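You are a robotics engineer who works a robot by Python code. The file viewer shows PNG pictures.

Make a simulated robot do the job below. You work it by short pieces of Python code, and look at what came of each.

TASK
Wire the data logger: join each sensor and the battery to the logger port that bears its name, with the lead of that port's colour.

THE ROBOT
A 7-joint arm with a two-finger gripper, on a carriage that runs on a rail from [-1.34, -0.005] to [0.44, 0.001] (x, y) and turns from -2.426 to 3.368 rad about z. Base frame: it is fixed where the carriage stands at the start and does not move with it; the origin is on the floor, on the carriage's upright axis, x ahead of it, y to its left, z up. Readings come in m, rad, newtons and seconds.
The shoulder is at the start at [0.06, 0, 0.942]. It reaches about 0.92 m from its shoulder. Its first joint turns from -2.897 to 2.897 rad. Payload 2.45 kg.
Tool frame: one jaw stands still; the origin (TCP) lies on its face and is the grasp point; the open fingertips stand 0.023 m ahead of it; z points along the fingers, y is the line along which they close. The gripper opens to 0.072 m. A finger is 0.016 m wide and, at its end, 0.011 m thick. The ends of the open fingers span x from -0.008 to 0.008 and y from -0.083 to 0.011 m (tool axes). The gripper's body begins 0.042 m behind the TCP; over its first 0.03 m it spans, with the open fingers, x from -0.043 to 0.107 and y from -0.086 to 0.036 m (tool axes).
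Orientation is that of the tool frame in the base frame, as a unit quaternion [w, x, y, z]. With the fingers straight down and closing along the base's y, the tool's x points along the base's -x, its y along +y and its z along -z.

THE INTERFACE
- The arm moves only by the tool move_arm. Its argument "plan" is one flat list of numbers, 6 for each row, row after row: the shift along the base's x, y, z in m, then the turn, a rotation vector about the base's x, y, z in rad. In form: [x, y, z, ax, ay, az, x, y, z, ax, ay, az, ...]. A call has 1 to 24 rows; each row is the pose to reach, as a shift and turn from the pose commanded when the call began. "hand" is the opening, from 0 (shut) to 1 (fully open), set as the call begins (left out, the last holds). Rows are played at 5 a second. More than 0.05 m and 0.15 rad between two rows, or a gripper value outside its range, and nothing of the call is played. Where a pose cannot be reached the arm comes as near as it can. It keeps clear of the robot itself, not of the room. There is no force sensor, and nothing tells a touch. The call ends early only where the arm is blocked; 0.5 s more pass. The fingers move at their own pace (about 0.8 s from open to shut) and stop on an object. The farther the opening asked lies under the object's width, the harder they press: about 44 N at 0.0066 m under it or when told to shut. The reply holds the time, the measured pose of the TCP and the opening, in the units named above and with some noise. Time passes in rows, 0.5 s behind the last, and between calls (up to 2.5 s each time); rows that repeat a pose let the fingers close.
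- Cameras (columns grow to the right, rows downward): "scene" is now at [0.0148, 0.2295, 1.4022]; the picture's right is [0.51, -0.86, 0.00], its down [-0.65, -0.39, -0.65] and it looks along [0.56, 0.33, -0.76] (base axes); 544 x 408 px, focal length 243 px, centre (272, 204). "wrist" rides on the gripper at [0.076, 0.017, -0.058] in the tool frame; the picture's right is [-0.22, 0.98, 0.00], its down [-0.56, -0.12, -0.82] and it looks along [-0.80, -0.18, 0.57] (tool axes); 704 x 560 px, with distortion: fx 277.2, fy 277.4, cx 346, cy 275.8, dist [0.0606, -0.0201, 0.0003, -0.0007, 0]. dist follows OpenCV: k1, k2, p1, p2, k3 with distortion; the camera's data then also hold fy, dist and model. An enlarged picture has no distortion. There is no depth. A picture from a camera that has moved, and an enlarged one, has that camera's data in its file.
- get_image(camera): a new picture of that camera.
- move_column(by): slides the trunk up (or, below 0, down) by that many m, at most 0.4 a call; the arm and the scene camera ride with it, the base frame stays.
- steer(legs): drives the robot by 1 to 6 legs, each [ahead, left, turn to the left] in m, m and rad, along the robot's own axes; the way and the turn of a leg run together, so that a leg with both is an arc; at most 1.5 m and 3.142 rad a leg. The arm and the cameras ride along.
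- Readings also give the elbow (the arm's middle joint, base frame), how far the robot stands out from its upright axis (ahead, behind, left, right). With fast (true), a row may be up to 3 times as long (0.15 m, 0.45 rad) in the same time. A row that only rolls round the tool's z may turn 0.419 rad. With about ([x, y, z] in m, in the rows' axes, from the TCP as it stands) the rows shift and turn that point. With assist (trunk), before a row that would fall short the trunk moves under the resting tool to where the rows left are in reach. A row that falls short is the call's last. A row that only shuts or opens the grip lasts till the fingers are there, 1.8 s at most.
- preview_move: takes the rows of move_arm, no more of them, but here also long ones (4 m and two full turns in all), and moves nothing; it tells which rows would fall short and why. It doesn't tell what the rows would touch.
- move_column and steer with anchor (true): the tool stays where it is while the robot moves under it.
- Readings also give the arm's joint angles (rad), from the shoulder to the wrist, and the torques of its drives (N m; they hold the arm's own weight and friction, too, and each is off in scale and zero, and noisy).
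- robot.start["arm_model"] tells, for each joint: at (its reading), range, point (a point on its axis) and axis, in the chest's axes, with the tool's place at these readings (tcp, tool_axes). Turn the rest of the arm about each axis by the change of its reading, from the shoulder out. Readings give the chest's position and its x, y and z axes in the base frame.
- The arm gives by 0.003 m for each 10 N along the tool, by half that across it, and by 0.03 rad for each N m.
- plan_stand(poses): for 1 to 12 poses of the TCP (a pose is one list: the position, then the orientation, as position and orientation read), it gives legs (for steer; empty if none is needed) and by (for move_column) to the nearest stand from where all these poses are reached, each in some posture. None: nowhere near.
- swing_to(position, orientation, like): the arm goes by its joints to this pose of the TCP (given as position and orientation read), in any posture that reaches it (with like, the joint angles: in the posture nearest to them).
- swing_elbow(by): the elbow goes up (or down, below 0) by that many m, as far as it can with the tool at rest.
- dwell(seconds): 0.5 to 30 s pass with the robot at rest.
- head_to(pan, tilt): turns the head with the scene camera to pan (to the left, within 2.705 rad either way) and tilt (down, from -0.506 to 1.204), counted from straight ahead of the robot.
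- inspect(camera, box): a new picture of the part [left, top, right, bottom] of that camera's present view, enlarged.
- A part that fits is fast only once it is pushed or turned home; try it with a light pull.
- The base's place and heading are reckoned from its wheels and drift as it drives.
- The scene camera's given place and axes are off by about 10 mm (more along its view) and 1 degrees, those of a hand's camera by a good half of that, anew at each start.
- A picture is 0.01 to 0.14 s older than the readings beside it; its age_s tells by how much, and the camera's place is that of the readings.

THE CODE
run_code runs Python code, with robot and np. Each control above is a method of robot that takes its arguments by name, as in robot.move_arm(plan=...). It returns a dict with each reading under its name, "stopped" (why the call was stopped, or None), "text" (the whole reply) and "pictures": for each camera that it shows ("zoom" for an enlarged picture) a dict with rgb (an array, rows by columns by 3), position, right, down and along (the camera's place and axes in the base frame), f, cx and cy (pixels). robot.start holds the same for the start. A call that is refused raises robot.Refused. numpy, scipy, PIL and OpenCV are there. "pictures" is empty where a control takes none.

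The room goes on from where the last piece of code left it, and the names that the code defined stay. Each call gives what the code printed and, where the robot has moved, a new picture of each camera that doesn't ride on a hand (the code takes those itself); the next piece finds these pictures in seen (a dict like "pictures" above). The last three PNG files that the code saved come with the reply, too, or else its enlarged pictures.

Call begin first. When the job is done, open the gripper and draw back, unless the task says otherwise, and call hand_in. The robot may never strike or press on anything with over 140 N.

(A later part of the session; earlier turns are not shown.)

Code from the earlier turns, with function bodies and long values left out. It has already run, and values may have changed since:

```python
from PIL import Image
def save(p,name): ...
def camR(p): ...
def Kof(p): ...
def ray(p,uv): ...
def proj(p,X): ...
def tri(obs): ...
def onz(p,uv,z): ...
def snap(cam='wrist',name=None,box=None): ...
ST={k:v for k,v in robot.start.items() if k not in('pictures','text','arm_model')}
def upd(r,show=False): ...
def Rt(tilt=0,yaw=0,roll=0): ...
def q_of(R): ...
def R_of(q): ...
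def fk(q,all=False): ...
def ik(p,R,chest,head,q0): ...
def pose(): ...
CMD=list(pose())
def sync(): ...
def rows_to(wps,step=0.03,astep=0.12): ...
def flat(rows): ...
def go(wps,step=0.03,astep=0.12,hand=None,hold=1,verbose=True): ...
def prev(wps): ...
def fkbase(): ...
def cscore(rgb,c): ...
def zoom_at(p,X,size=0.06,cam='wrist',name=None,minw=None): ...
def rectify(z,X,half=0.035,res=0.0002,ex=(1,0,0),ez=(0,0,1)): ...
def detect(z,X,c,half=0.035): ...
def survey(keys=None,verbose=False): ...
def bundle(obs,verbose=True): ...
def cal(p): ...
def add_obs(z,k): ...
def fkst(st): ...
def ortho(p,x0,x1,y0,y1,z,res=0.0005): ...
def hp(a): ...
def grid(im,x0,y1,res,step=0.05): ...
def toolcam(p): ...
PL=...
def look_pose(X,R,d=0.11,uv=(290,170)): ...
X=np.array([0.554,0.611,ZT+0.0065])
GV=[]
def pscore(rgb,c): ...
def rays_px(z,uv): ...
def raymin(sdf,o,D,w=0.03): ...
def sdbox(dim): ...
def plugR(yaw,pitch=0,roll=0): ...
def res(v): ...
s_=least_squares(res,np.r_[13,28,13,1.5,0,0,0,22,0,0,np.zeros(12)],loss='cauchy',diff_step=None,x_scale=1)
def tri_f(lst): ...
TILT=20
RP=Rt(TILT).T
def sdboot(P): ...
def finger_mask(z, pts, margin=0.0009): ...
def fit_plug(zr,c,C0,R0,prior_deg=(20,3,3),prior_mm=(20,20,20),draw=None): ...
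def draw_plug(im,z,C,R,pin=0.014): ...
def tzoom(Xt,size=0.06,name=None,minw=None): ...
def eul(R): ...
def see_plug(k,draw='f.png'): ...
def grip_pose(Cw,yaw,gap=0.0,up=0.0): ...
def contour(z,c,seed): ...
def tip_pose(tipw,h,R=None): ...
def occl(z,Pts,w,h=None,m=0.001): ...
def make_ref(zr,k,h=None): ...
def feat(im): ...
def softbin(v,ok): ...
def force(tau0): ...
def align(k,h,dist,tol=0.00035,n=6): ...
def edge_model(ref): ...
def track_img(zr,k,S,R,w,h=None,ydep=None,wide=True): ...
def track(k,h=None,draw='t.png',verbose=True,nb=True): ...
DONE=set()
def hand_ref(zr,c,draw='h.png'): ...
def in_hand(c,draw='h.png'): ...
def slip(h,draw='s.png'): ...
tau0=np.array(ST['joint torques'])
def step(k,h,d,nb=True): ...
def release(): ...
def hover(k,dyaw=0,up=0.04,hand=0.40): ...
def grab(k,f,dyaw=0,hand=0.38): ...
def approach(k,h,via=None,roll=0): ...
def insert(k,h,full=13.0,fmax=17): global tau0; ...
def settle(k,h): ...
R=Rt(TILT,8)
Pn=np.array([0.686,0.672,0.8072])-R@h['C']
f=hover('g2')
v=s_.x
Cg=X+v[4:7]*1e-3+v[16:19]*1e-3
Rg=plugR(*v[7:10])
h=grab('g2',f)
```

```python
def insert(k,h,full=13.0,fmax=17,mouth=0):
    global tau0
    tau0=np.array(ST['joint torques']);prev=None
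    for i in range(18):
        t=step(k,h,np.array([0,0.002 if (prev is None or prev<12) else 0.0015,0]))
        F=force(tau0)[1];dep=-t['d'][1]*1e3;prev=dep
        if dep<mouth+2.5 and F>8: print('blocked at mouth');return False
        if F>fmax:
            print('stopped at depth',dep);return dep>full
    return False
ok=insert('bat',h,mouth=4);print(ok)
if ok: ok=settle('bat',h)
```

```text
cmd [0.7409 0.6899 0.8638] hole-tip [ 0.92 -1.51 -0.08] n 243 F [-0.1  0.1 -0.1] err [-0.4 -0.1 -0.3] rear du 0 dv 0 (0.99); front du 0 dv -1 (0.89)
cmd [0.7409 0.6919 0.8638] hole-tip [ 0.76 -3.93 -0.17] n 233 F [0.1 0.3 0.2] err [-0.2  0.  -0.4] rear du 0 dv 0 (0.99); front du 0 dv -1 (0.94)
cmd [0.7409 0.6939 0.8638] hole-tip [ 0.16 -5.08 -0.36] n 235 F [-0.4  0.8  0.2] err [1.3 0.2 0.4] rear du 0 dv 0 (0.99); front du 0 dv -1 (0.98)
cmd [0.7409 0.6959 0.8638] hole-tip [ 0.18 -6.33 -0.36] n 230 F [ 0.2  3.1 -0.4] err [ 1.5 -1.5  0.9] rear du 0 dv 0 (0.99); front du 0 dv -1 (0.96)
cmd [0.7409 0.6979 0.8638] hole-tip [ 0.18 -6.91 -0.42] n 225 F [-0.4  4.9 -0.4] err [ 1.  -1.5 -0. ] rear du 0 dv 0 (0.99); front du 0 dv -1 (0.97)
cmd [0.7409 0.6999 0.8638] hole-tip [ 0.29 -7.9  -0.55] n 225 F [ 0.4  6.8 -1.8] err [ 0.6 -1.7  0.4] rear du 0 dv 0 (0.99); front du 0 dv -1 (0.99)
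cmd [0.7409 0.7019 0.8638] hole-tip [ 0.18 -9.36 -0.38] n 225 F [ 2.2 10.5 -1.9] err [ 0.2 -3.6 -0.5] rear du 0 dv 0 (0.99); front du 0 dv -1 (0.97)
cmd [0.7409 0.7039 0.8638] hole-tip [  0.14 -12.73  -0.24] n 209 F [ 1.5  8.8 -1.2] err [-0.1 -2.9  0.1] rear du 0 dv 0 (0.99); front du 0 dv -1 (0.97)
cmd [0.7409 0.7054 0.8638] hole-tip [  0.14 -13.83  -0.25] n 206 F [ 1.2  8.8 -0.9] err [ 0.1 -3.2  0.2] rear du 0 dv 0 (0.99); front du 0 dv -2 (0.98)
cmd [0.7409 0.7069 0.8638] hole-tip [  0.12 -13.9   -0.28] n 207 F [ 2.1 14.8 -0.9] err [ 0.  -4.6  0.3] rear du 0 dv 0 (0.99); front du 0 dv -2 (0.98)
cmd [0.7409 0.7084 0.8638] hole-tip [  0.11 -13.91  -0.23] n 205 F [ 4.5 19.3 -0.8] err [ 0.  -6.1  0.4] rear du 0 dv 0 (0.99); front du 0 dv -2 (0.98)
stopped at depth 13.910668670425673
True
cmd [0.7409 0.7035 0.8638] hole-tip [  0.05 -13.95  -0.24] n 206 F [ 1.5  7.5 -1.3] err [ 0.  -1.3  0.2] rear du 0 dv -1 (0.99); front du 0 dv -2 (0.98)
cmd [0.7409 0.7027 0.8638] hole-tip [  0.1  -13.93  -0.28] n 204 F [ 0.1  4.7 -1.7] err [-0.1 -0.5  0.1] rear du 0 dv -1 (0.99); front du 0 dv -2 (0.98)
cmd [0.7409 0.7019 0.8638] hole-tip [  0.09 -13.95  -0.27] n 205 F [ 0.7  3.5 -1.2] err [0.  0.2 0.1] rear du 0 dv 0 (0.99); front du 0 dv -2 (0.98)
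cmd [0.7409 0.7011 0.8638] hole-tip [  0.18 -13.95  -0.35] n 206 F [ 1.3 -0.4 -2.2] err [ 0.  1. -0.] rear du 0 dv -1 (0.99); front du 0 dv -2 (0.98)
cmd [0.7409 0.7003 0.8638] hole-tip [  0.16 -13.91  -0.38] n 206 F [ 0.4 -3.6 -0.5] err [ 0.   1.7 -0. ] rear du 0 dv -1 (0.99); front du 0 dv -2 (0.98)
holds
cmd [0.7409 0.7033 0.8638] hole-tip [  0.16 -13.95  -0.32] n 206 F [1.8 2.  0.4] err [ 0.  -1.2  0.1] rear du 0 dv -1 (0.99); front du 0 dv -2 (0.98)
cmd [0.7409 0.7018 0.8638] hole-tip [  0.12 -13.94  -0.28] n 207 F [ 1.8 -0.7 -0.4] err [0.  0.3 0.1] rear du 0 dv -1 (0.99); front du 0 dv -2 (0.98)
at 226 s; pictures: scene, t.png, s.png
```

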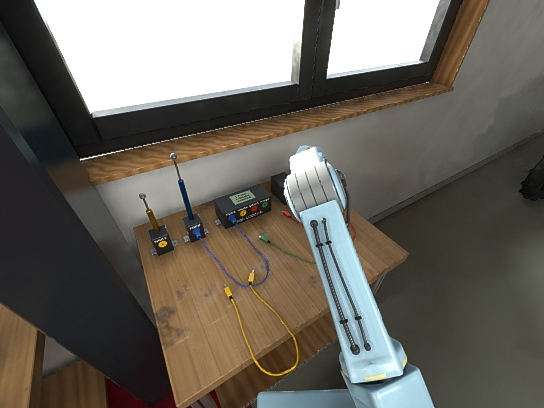

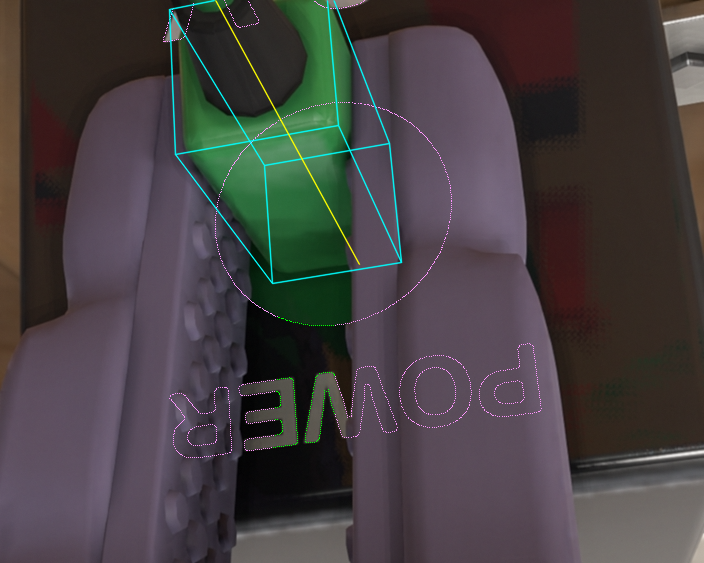

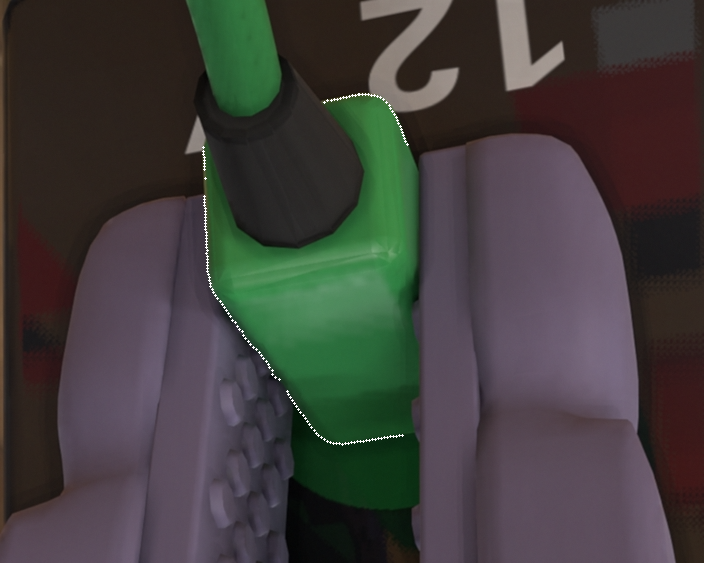

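```python
release();DONE.add('bat')
PL['g1']=(0.555,0.608,22)
f=hover('g1')
```

```text
at [0.7375 0.6631 0.8999] err mm [ 0.1  1.2 -2.2] rot deg [ 0.12  0.13 -0.01] w 0.021 q [-0.365, 0.85, -0.572, 1.319, 0.506, 1.037, -1.234]
at [0.5431 0.5969 0.8636] err mm [-0.9  0.4 -2.5] rot deg [-0.03 -0.26  0.06] w 0.0288 q [-0.579, 0.616, -0.37, 1.852, 0.661, 0.648, -1.447]
g1 world(cmd) [0.5561 0.6095 0.8069] ypr [22.3  0.5  0.3] n 192 222 rms 0.040 sd [0.09 0.27 0.26 0.16 0.48 0.42]
at 233 s; pictures: scene, f.png, w.png
```

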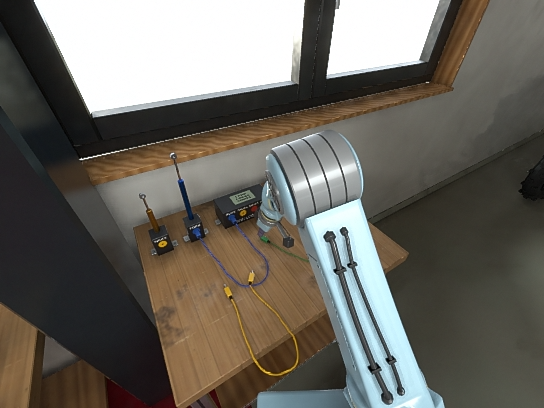

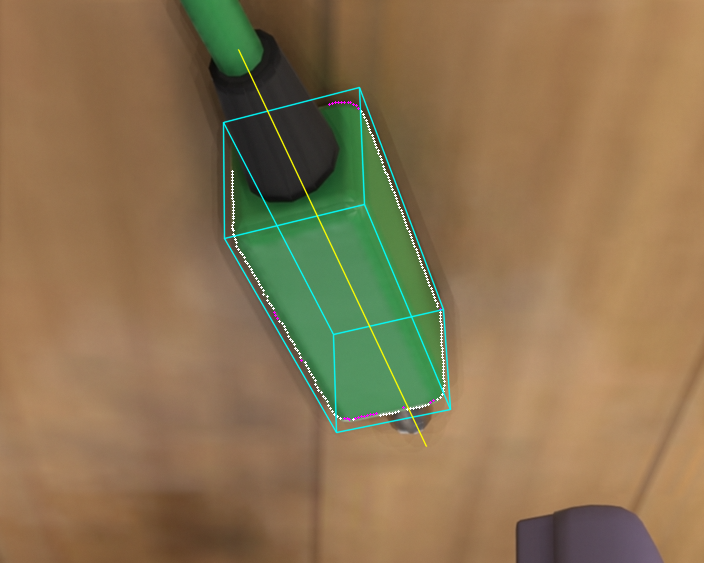

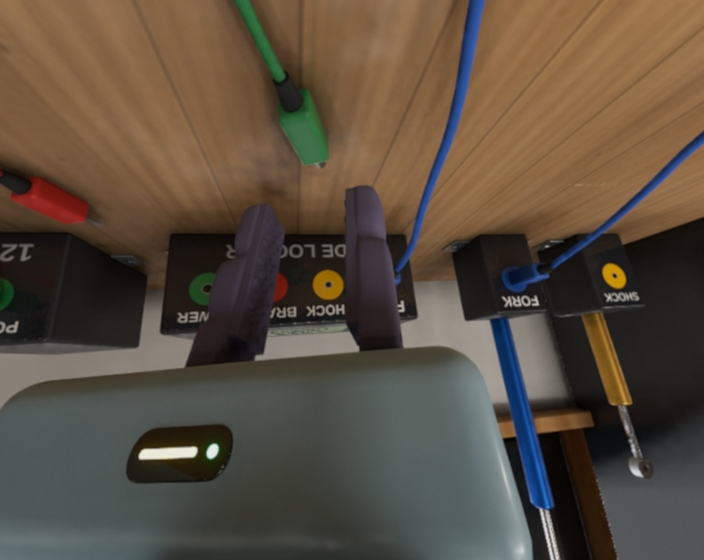

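```python
h=grab('g1',f)
if h and h['n']>70 and abs(eul(RP.T@h['R'])[1])<4:
    t=approach('Lpow',h);t=align('Lpow',h,0.0,tol=0.0005,n=4);w=snap('wrist','w.png')
```

```text
g1 world(cmd) [0.5548 0.6078 0.8057] ypr [22.1 -0.2 -0.8] n 161 172 rms 0.032 sd [0.09 0.29 0.2  0.17 0.36 0.51]
g1 world(cmd) [0.5558 0.6084 0.8061] ypr [22. -0. -1.] n 112 118 rms 0.038 sd [0.09 0.34 0.19 0.19 0.37 0.6 ]
before closing [  8.2   6.7 -18.7]
at [0.5517 0.5983 0.8242] err mm [ 1.  -0.8 -0.6] rot deg [ 0.04 -0.08  0.3 ] w 0.0116 q [-0.52, 0.686, -0.307, 1.859, 0.768, 0.574, -1.543]
in hand [  6.8    7.12 -18.69] ypr [-0.01  1.02 -0.12] tip [  6.8   35.12 -18.19] n 134 136 rms 0.034 sd [0.08 0.3  0.17 0.17 0.33 0.4 ]
at [0.6177 0.6532 0.8645] err mm [ 0.  -0.2  0.6] rot deg [0.23 0.09 0.23] w 0.0116 q [-0.6, 0.784, -0.571, 1.595, 0.634, 0.787, -1.119]
rear du 0 dv 0 (0.99); front du 0 dv 0 (1.00)
Lpow hole-tip [-0.22 36.13 -0.82] n 332 332 | alone [-0.2 36.2 -0.8]  | Lbrake [-0.2 35.8 -0.7] | Lshock [-0.4 36.3 -1.2]
Lpow hole-tip [-1.1   8.65  0.47] n 434 434 | alone [-1.1  8.7  0.5]  | Lbrake [-1.1  8.4  0.4] | Lshock [-1.4  8.8 -0.2]
Lpow hole-tip [ 0.29  3.68 -0.2 ] n 419 423 | alone [ 0.3  3.7 -0.2]  | Lbrake [ 0.2  3.5 -0.3] | Lshock [ 0.   3.9 -0.9]
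Lpow hole-tip [ 0.29  3.68 -0.2 ] n 419 423 | alone [ 0.3  3.7 -0.2]  | Lbrake [ 0.2  3.5 -0.3] | Lshock [ 0.   3.9 -0.9]
Lpow hole-tip [-0.44 -0.33 -0.25] n 394 394 | alone [-0.4 -0.4 -0.2]  | Lbrake [-0.5 -0.5 -0.3] | Lshock [-0.7 -0.1 -0.9]
at 244 s; pictures: scene, s.png, t.png, w.png
```

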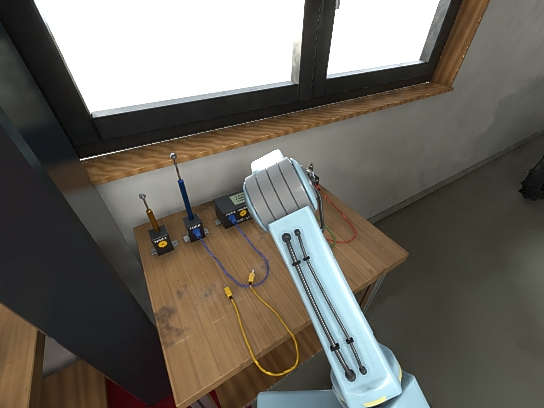

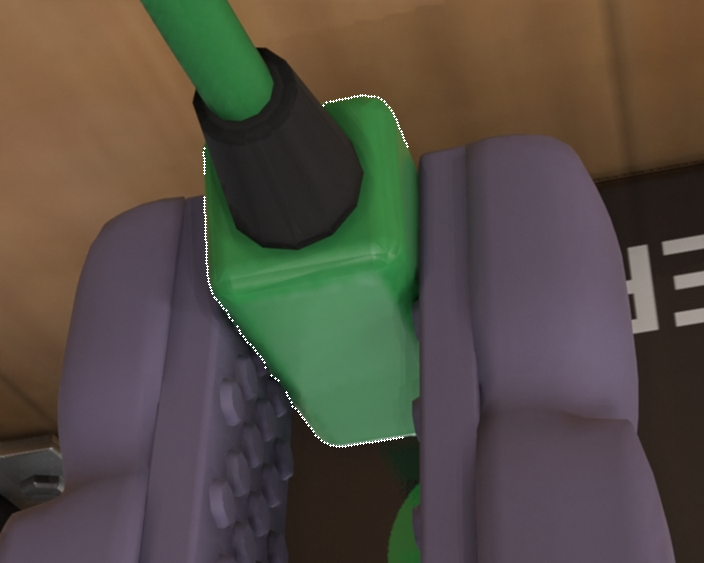

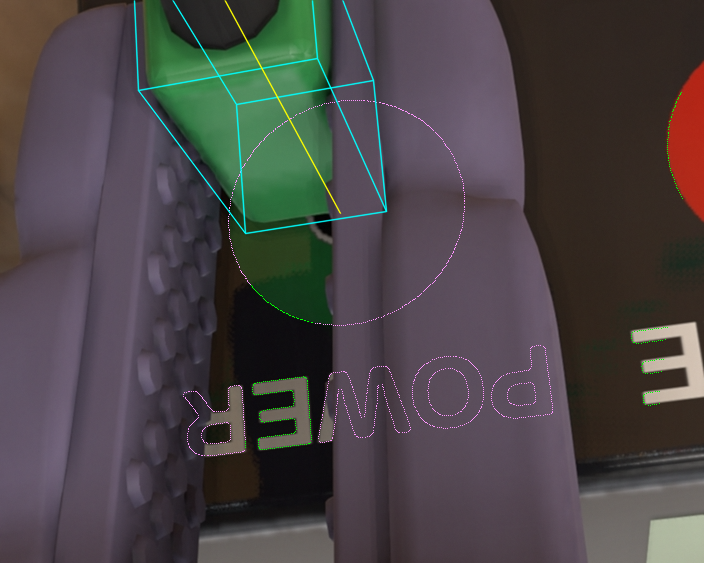

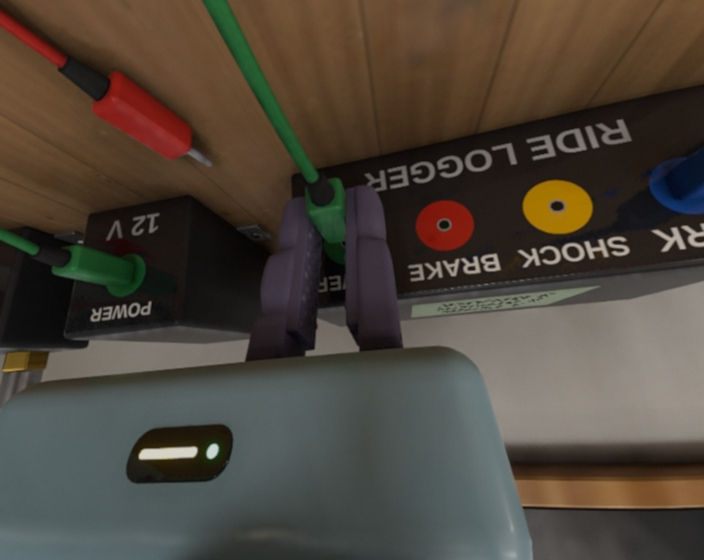

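```python
ok=insert('Lpow',h,mouth=4);print(ok)
if ok: ok=settle('Lpow',h)
```

```text
cmd [0.6167 0.6909 0.8634] hole-tip [-0.65 -2.74 -0.17] n 386 F [ 0.1 -0.9  0.6] err [2.5 0.2 0.1] rear du 0 dv 0 (0.99); front du 0 dv -1 (0.99)
cmd [0.6167 0.6929 0.8634] hole-tip [-0.02 -4.07 -0.42] n 378 F [0.5 0.1 0.1] err [ 0.4 -0.4 -1.1] rear du 0 dv 0 (0.99); front du 0 dv -1 (0.98)
cmd [0.6167 0.6949 0.8634] hole-tip [-0.01 -5.7  -0.35] n 374 F [ 1.3  2.3 -0.6] err [ 1.3 -0.7  0.1] rear du 0 dv 0 (0.99); front du 0 dv -1 (0.99)
cmd [0.6167 0.6969 0.8634] hole-tip [ 0.03 -6.96 -0.36] n 365 F [0.9 2.9 0.7] err [ 0.9 -0.8 -0.3] rear du 0 dv 0 (0.99); front du 0 dv -1 (0.98)
cmd [0.6167 0.6989 0.8634] hole-tip [ 0.06 -8.33 -0.34] n 365 F [ 1.1  5.7 -0. ] err [ 0.6 -1.7  0.1] rear du 0 dv 0 (0.99); front du 0 dv -1 (0.99)
cmd [0.6167 0.7009 0.8634] hole-tip [ 0.07 -9.09 -0.33] n 368 F [1.2 7.7 1.2] err [ 0.8 -3.   1.8] rear du 0 dv 0 (0.99); front du 0 dv -1 (0.99)
cmd [0.6167 0.7029 0.8634] hole-tip [  0.06 -11.48  -0.34] n 356 F [1.8 8.4 0.5] err [ 0.7 -3.4  0.7] rear du 0 dv 0 (0.99); front du 0 dv -1 (0.98)
cmd [0.6167 0.7049 0.8634] hole-tip [  0.03 -12.73  -0.49] n 349 F [1.3 7.8 1.2] err [ 0.8 -3.   0. ] rear du 0 dv 0 (0.99); front du 0 dv -1 (0.98)
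cmd [0.6167 0.7064 0.8634] hole-tip [  0.03 -13.69  -0.35] n 348 F [ 1.9 10.2  1.2] err [ 1.6 -4.4 -0.2] rear du 0 dv 0 (0.99); front du 0 dv -2 (0.99)
cmd [0.6167 0.7079 0.8634] hole-tip [  0.03 -13.79  -0.27] n 348 F [ 2.2 16.2  1.3] err [ 1.6 -5.8 -0.2] rear du 0 dv 0 (0.99); front du 0 dv -2 (0.98)
cmd [0.6167 0.7094 0.8634] hole-tip [  0.01 -13.66  -0.31] n 349 F [ 2.5 19.5  1.9] err [ 1.6 -7.2 -0.1] rear du 0 dv -1 (0.99); front du 0 dv -2 (0.98)
stopped at depth 13.663124784778654
True
cmd [0.6167 0.7045 0.8634] hole-tip [  0.04 -13.73  -0.4 ] n 348 F [ 1.3 10.2 -0.9] err [ 1.6 -2.5 -0.3] rear du 0 dv -1 (0.99); front du 0 dv -2 (0.98)
cmd [0.6167 0.7037 0.8634] hole-tip [  0.06 -13.83  -0.35] n 348 F [ 0.5  3.6 -1.2] err [ 1.6 -1.8 -0.4] rear du 0 dv -1 (0.99); front du 0 dv -2 (0.98)
cmd [0.6167 0.7029 0.8634] hole-tip [  0.09 -13.84  -0.38] n 348 F [ 0.5  3.5 -1.2] err [ 1.6 -1.  -0.4] rear du 0 dv -1 (0.99); front du 0 dv -2 (0.98)
cmd [0.6167 0.7021 0.8634] hole-tip [  0.09 -13.83  -0.36] n 348 F [0.3 0.4 0.6] err [ 1.6 -0.2 -0.5] rear du 0 dv -1 (0.99); front du 0 dv -2 (0.98)
cmd [0.6167 0.7013 0.8634] hole-tip [  0.09 -13.81  -0.41] n 348 F [ 0.4  0.1 -1.2] err [ 1.6  0.5 -0.5] rear du 0 dv -1 (0.99); front du 0 dv -2 (0.98)
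cmd [0.6167 0.7005 0.8634] hole-tip [  0.07 -13.76  -0.42] n 348 F [-0.1 -4.2 -1.3] err [ 1.6  1.3 -0.6] rear du 0 dv 0 (0.99); front du 0 dv -2 (0.98)
holds
cmd [0.6167 0.7035 0.8634] hole-tip [  0.06 -13.77  -0.38] n 349 F [-0.1  1.8  0.8] err [ 1.6 -1.6 -0.4] rear du 0 dv -1 (0.99); front du 0 dv -2 (0.98)
cmd [0.6167 0.702  0.8634] hole-tip [  0.1  -13.87  -0.32] n 347 F [ 0.   0.1 -2.2] err [ 1.6 -0.2 -0.5] rear du 0 dv -1 (0.99); front du 0 dv -2 (0.98)
at 255 s; pictures: scene, t.png, s.png
```

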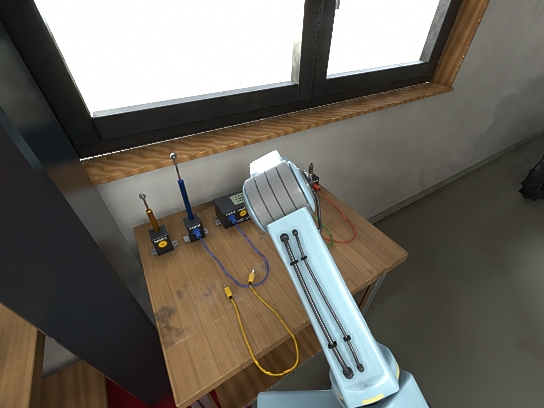

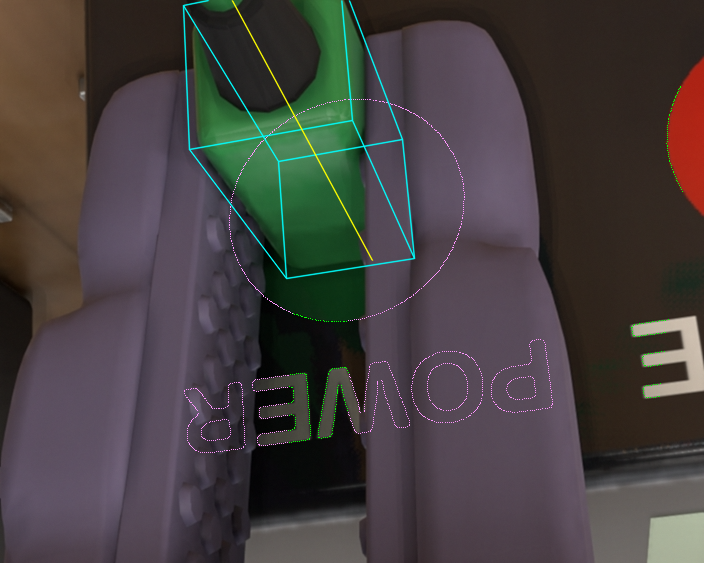

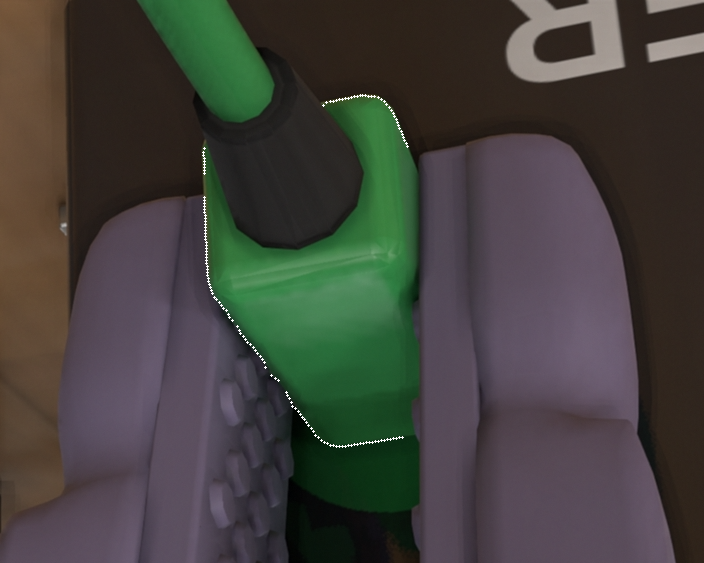

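```python
release();DONE.add('Lpow')
go([([0.66,0.60,0.98],Rt(0)),([0.70,0.52,1.0],Rt(-25))]);upd(robot.dwell(seconds=0.5))
w=snap('wrist','w.png')
Image.fromarray(grid(ortho(cal(w),0.45,0.95,0.38,0.75,0.803),0.45,0.75,0.0005)).save('m.png')
```

```text
at [0.6138 0.6614 0.9039] err mm [ 0.6 -0.8  2.1] rot deg [-0.09  0.33 -0.23] w 0.021 q [-0.632, 0.763, -0.625, 1.518, 0.539, 0.906, -1.056]
at [0.6997 0.5202 1.001 ] err mm [-0.3  0.2  1. ] rot deg [ 0.01 -0.02 -0.08] w 0.021 q [-0.51, 0.745, -0.742, 1.286, -0.447, 1.983, -1.367]
at 262 s; pictures: scene, w.png, m.png
```

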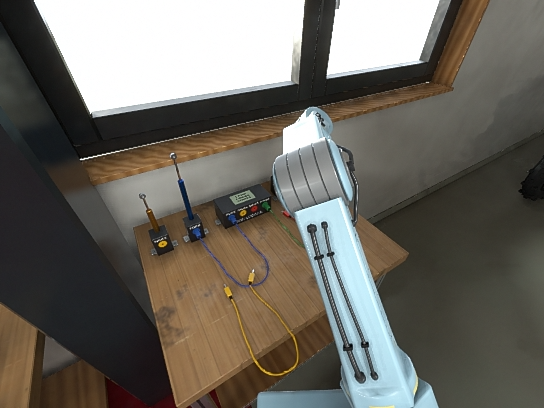

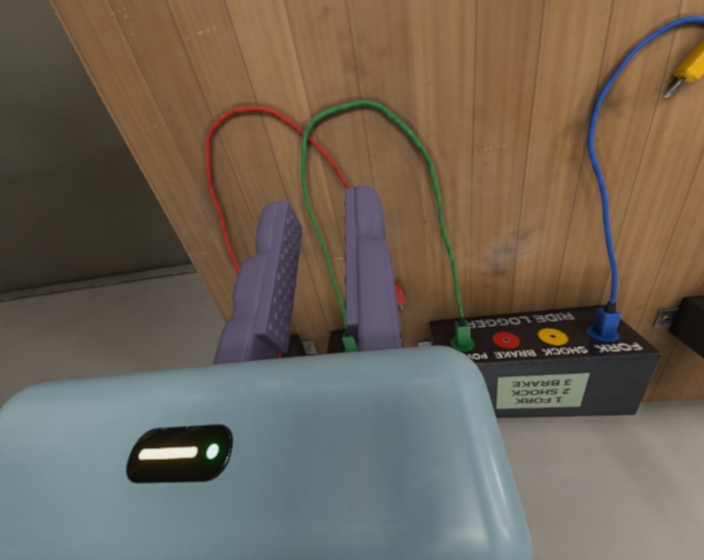

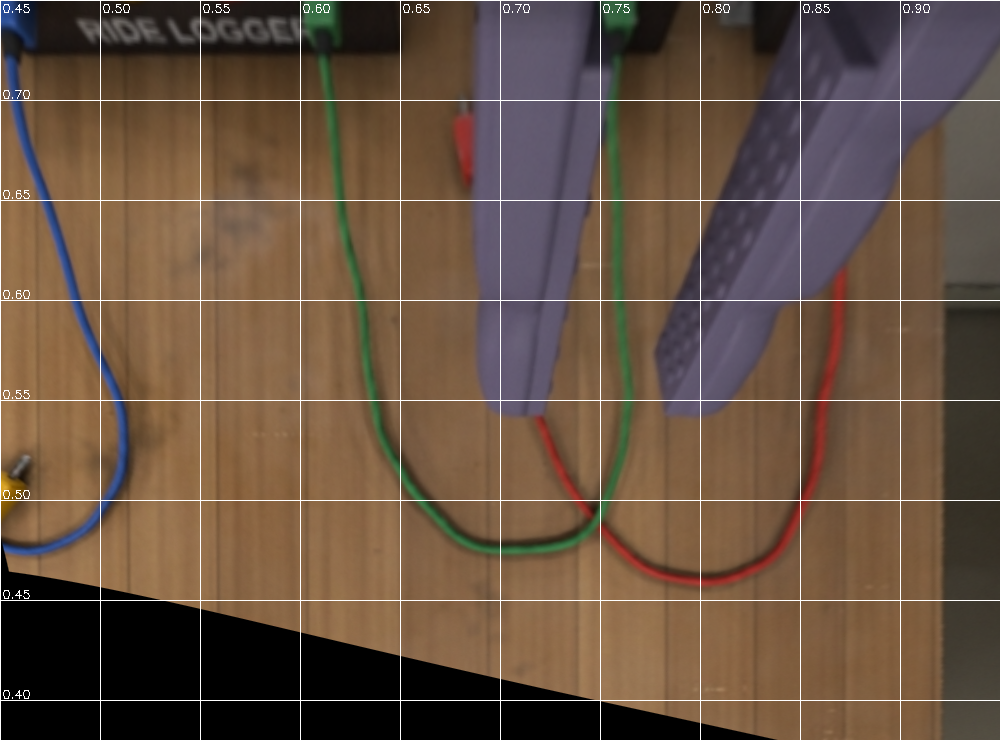

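```python
go([([0.68,0.60,0.94],Rt(10,8))],verbose=False)
f=hover('r1')
if f['n']>150 and f['n']>0.8*f['of']:
    h=grab('r1',f);snap('wrist','w.png')
```

```text
at [0.6756 0.6649 0.8654] err mm [ 1.2  0.6 -0.7] rot deg [0.12 0.18 0.14] w 0.0287 q [-0.408, 0.827, -0.471, 1.445, 0.567, 0.916, -1.395]
r1 world(cmd) [0.6864 0.6734 0.8061] ypr [12.5  0.5 -0.1] n 215 229 rms 0.030 sd [0.07 0.23 0.24 0.15 0.44 0.36]
r1 world(cmd) [0.6869 0.6726 0.8072] ypr [12.2  0.1 -0.3] n 181 191 rms 0.042 sd [0.08 0.28 0.18 0.17 0.36 0.48]
r1 world(cmd) [0.6877 0.6726 0.8062] ypr [12.1 -0.2 -1.4] n 112 118 rms 0.040 sd [0.09 0.36 0.21 0.24 0.46 0.69]
before closing [  7.9   6.3 -20. ]
at [0.6809 0.665  0.8254] err mm [-0.5  0.3 -0.9] rot deg [-0.01  0.09  0.1 ] w 0.0117 q [-0.37, 0.883, -0.422, 1.456, 0.623, 0.841, -1.429]
in hand [  6.84   7.1  -20.1 ] ypr [0.57 1.2  0.21] tip [  6.56  35.09 -19.51] n 140 147 rms 0.033 sd [0.08 0.3  0.17 0.17 0.35 0.45]
at 273 s; pictures: scene, f.png, h.png, w.png
```

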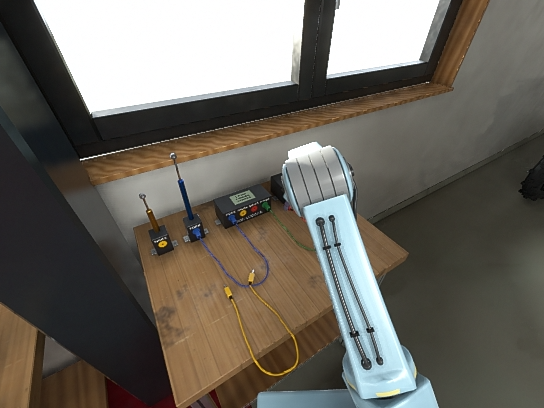

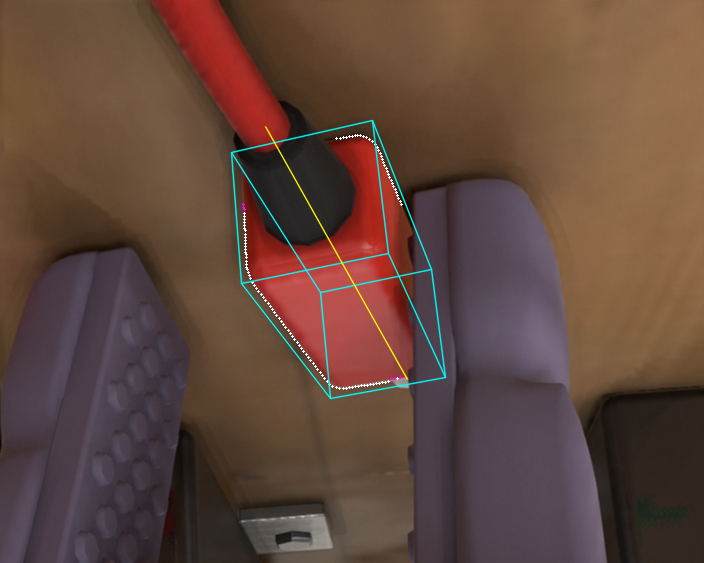

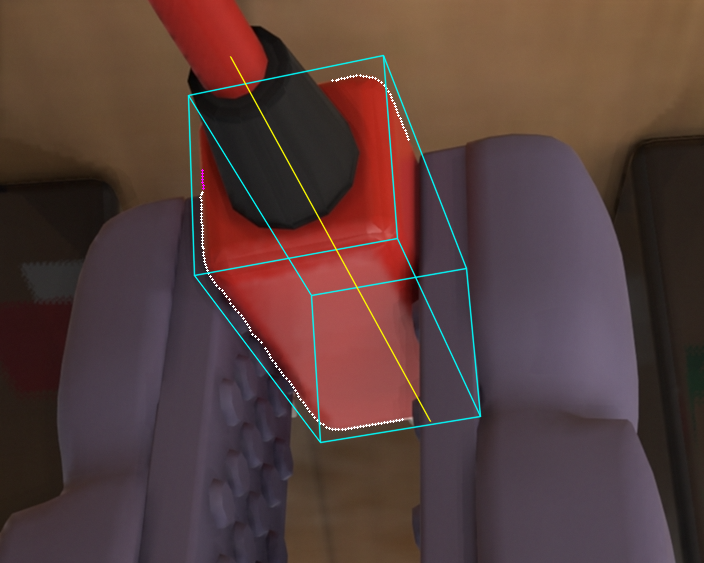

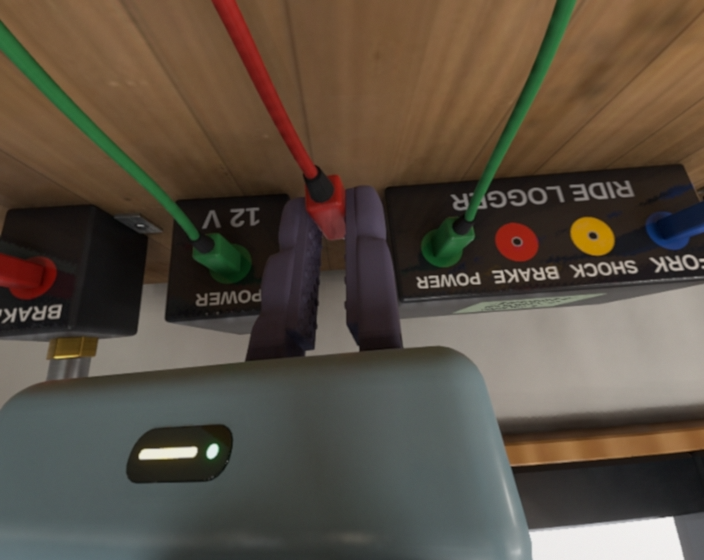

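```python
via=[([0.678,0.645,0.888],Rt(TILT,10)),([0.574,0.645,0.888],Rt(TILT,5))]
t=approach('Lbrake',h,via);w=snap('wrist','w.png')
```

```text
at [0.5733 0.6537 0.8652] err mm [-0.6  0.5 -0.3] rot deg [0.   0.17 0.24] w 0.0117 q [-0.702, 0.768, -0.597, 1.635, 0.642, 0.761, -1.044]
rear du 1 dv -1 (1.00); front du 0 dv 0 (1.00)
Lbrake hole-tip [ 0.73 35.89  0.04] n 285 285 | alone [ 0.6 35.4  0.1]  | Lshock [ 0.6 35.9 -0.5]
Lbrake hole-tip [-1.6  10.08  0.27] n 305 306 | alone [-1.7  9.5  0.4]  | Lshock [-1.7 10.1 -0.2]
Lbrake hole-tip [-0.07  2.41 -1.  ] n 258 258 | alone [-0.2  1.7 -0.8]  | Lshock [-0.2  2.5 -1.4]
Lbrake hole-tip [-0.07  2.44  0.12] n 266 266 | alone [-0.2  1.7  0.3]  | Lshock [-0.2  2.5 -0.3]
at 278 s; pictures: scene, s.png, t.png, w.png
```

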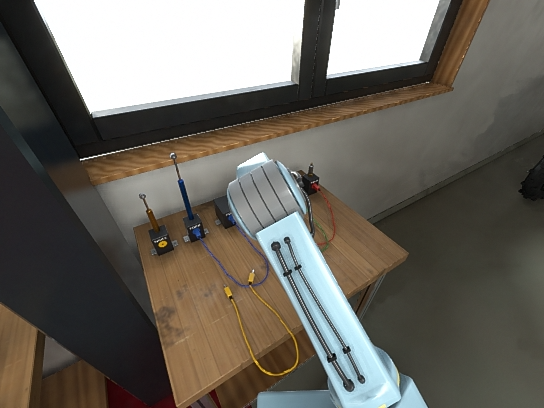

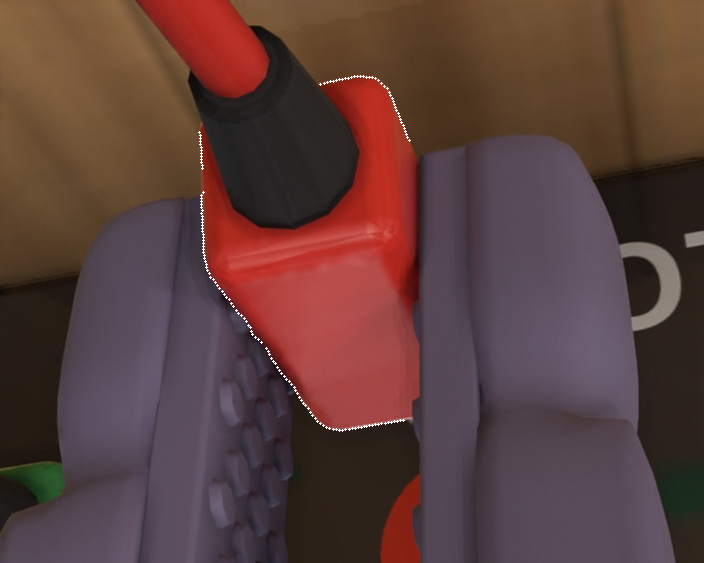

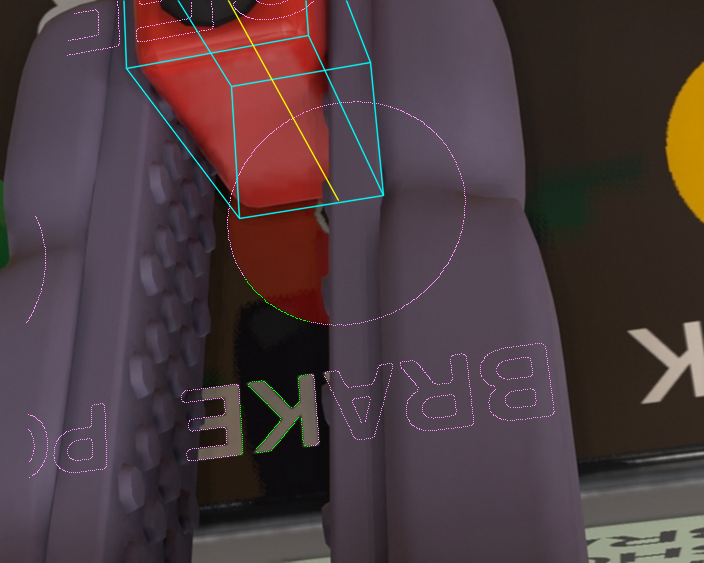

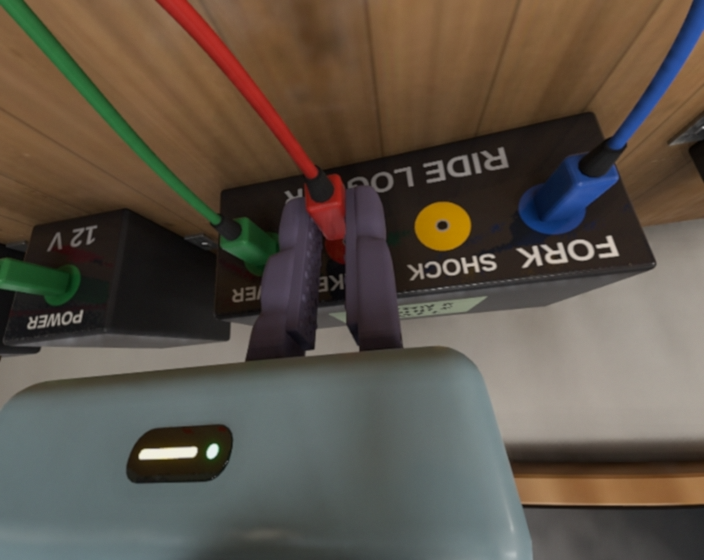

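```python
ok=insert('Lbrake',h);print(ok)
if ok: ok=settle('Lbrake',h)
```

```text
cmd [0.573  0.6877 0.8649] hole-tip [0.36 0.97 0.18] n 257 F [ 0.2  1.2 -0.4] err [ 0.8 -1.2 -1.1] rear du 1 dv -1 (1.00); front du 0 dv -1 (0.98)
cmd [0.573  0.6897 0.8649] hole-tip [ 0.21 -1.2   0.49] n 262 F [0.3 0.9 0. ] err [ 0.2 -1.5 -0.1] rear du 1 dv -1 (1.00); front du 0 dv -1 (0.99)
cmd [0.573  0.6917 0.8649] hole-tip [ 0.19 -2.76 -0.2 ] n 253 F [-0.7  0.7 -0.6] err [ 0.3  0.5 -0.2] rear du 1 dv -1 (1.00); front du 0 dv -1 (0.99)
cmd [0.573  0.6937 0.8649] hole-tip [ 0.21 -4.05 -0.29] n 243 F [-0.9  2.6  0.7] err [ 0.3 -1.4 -0.3] rear du 1 dv -1 (1.00); front du 0 dv -1 (0.99)
cmd [0.573  0.6957 0.8649] hole-tip [ 0.24 -7.14 -0.25] n 220 F [-0.5  3.8 -1.1] err [-0.3  0.1 -0. ] rear du 1 dv -1 (1.00); front du 0 dv -1 (0.98)
cmd [0.573  0.6977 0.8649] hole-tip [ 0.24 -7.84 -0.29] n 214 F [ 0.3  5.4 -1.1] err [-0.4 -1.2  1. ] rear du 1 dv -1 (1.00); front du 0 dv -1 (0.98)
cmd [0.573  0.6997 0.8649] hole-tip [ 0.24 -8.93 -0.26] n 208 F [0.2 7.9 0.1] err [ 1.1 -2.7  0.2] rear du 2 dv -1 (1.00); front du 0 dv -1 (0.97)
cmd [0.573  0.7017 0.8649] hole-tip [  0.27 -11.28  -0.29] n 208 F [1.1 9.2 0.3] err [ 0.3 -2.1 -0.8] rear du 2 dv -1 (1.00); front du 0 dv -36 (0.98)
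cmd [0.573  0.7037 0.8649] hole-tip [  0.27 -12.37  -0.28] n 205 F [ 0.7  9.4 -1.8] err [ 0.  -2.8 -0.1] rear du 2 dv -1 (1.00); front du 0 dv -40 (0.96)
cmd [0.573  0.7052 0.8649] hole-tip [  0.3  -13.88  -0.24] n 201 F [ 1.3 10.5 -0.3] err [ 0.4 -2.6 -0. ] rear du 2 dv -1 (1.00); front du 0 dv -2 (0.96)
cmd [0.573  0.7067 0.8649] hole-tip [  0.27 -13.76  -0.29] n 199 F [ 1.8 12.3  1. ] err [ 0.4 -4.1  0.1] rear du 2 dv -1 (1.00); front du 0 dv -2 (0.97)
cmd [0.573  0.7082 0.8649] hole-tip [  0.31 -13.77  -0.3 ] n 201 F [ 2.6 18.9  1.4] err [ 0.4 -5.5  0.2] rear du 2 dv -1 (1.00); front du 0 dv -2 (0.97)
stopped at depth 13.77481306097873
True
cmd [0.573  0.7034 0.8649] hole-tip [  0.29 -13.77  -0.35] n 199 F [ 0.8  7.3 -1.3] err [ 0.4 -0.9 -0.1] rear du 2 dv -1 (1.00); front du 0 dv -2 (0.97)
cmd [0.573  0.7026 0.8649] hole-tip [  0.3  -13.79  -0.33] n 200 F [-0.1  4.2  0.3] err [ 0.4 -0.1 -0.1] rear du 2 dv -1 (1.00); front du 0 dv -2 (0.97)
cmd [0.573  0.7018 0.8649] hole-tip [  0.29 -13.85  -0.29] n 199 F [0.4 3.5 0.2] err [ 0.4  0.7 -0.1] rear du 2 dv -1 (1.00); front du 0 dv -2 (0.97)
cmd [0.573  0.701  0.8649] hole-tip [  0.33 -13.92  -0.27] n 201 F [0.  1.  0.7] err [ 0.4  1.4 -0.2] rear du 2 dv -1 (1.00); front du 0 dv -2 (0.97)
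cmd [0.573  0.7002 0.8649] hole-tip [  0.35 -13.83  -0.35] n 202 F [-1.  -2.1  0.6] err [ 0.4  2.2 -0.3] rear du 2 dv -1 (1.00); front du 0 dv -2 (0.97)
cmd [0.573  0.6994 0.8649] hole-tip [  0.31 -13.71  -0.42] n 200 F [-1.3 -6.1  0.1] err [ 0.4  2.9 -0.4] rear du 2 dv -1 (1.00); front du 0 dv -2 (0.97)
holds
cmd [0.573  0.7024 0.8649] hole-tip [  0.37 -13.81  -0.35] n 201 F [ 0.   3.6 -1.2] err [ 0.4 -0.  -0.2] rear du 2 dv -1 (1.00); front du 0 dv -2 (0.97)
cmd [0.573  0.7009 0.8649] hole-tip [  0.35 -13.82  -0.34] n 202 F [-0.1  0.7 -1.4] err [ 0.4  1.5 -0.3] rear du 2 dv -1 (1.00); front du 0 dv -2 (0.97)
at 289 s; pictures: scene, t.png, s.png
```

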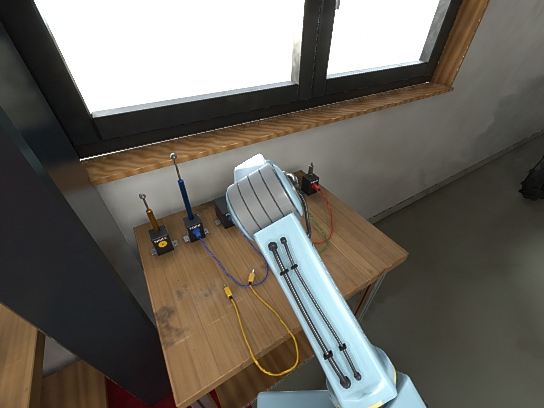

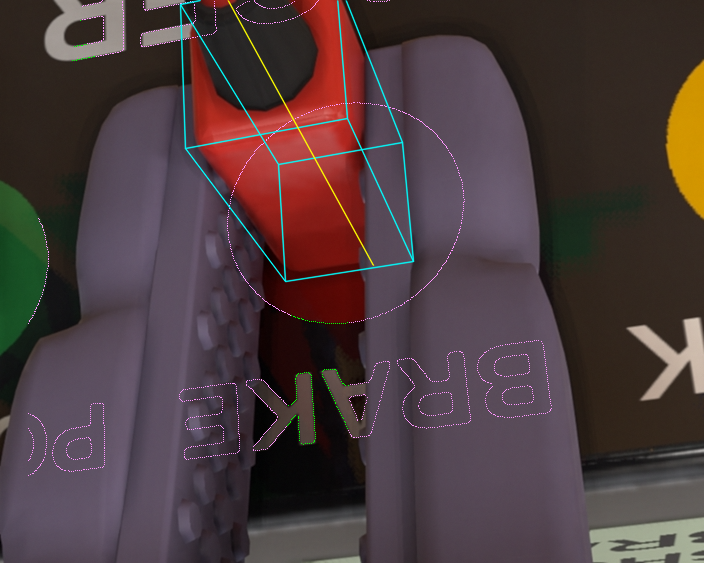

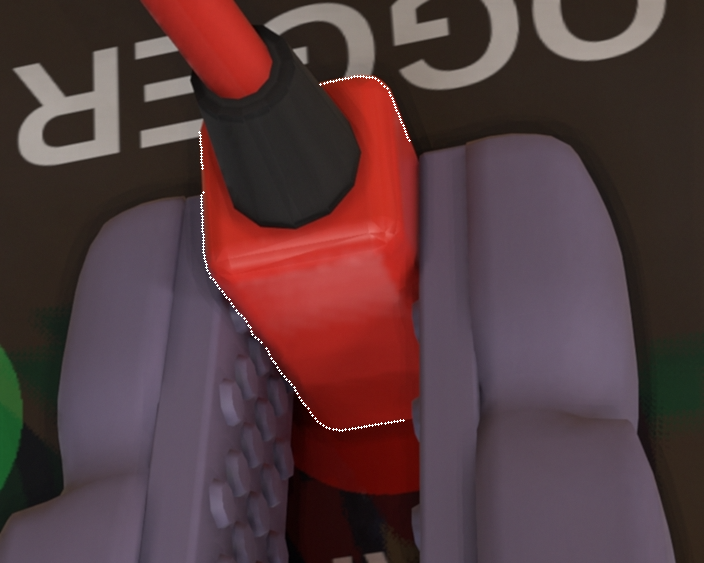

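```python
release();DONE.add('Lbrake')
go([([0.52,0.60,0.97],Rt(5)),([0.40,0.52,0.95],Rt(-20))],hand=0.5);upd(robot.dwell(seconds=0.5))
w=snap('wrist','w.png')
Image.fromarray(grid(ortho(cal(w),0.30,0.55,0.40,0.60,0.806,res=0.00025),0.30,0.60,0.00025,0.02)).save('m.png')
z=zoom_at(cal(w),[0.44,0.49,0.805],0.09,name='z1.png')
```

```text
at [0.5686 0.6606 0.9035] err mm [-0.9 -0.7  0.2] rot deg [ 0.24 -0.04  0.04] w 0.0207 q [-0.737, 0.742, -0.649, 1.569, 0.55, 0.864, -0.988]
at [0.4008 0.5199 0.9505] err mm [ 0.8 -0.1  0.5] rot deg [-0.03  0.09 -0.43] w 0.0353 q [-1.126, 0.653, -0.747, 1.621, -0.113, 1.682, -0.754]
at 296 s; pictures: scene, w.png, m.png, z1.png
```

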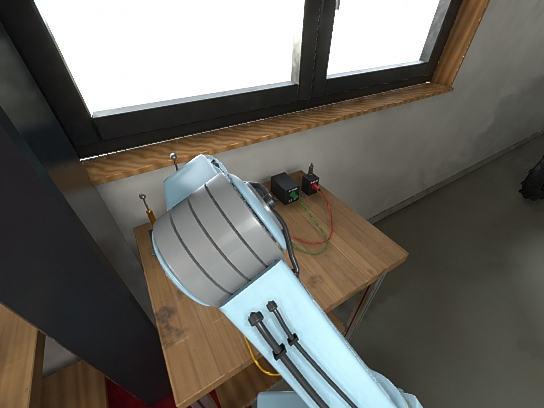

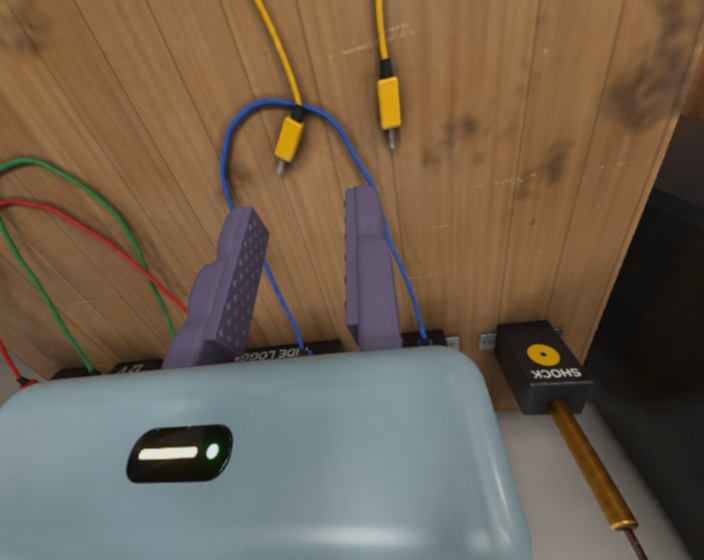

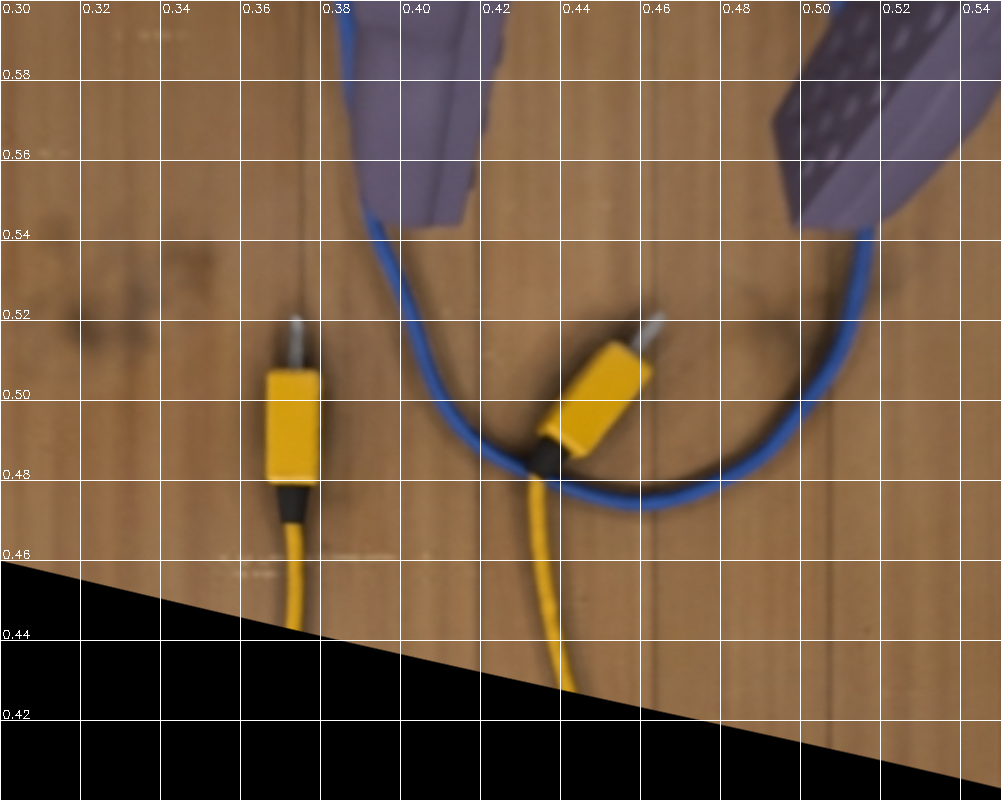

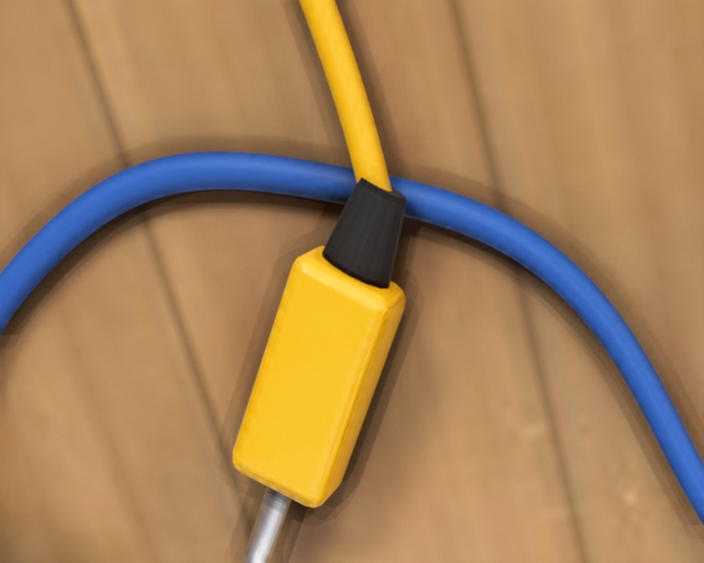

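```python
PL['y2']=(0.448,0.500,-40);PL['y1']=(0.373,0.494,-1)
q0=np.array(ST['joint angles']);ch=np.array(ST['chest position']);hd=np.arctan2(ST['chest axes'][0][1],ST['chest axes'][0][0])
for k in('y2','y1'):
    x,y,yaw=PL[k];P,R=grip_pose([x,y,0.806],yaw);print(k,ik(P,R,ch,hd,q0),prev([(P+[0,0,0.08],R),(P,R)]))
print(ST['elbow'])
f=hover('y2',hand=0.32)
```

```text
y2 (array([-1.5663,  1.0285, -1.2972,  2.1948,  1.1621,  0.848 , -0.598 ]), np.float64(1.866018918544751e-07)) every row is in reach
y1 (array([-0.9985,  0.512 , -0.2663,  2.255 ,  0.5296,  0.0718, -0.2723]), np.float64(2.9054187107431816e-07)) every row is in reach
[0.3335, 0.2885, 1.2491]
at [0.4343 0.5047 0.8653] err mm [ 1.6  0.4 -0.8] rot deg [-0.14  0.24 -0.13] w 0.0227 q [-1.442, 0.67, -1.004, 2.149, 0.653, 0.511, -0.014]
y2 world(cmd) [0.4506 0.4986 0.807 ] ypr [-38.9  -0.2   0. ] n 124 129 rms 0.015 sd [0.11 0.35 0.39 0.19 0.63 0.34]
at 300 s; pictures: scene, f.png, w.png
```

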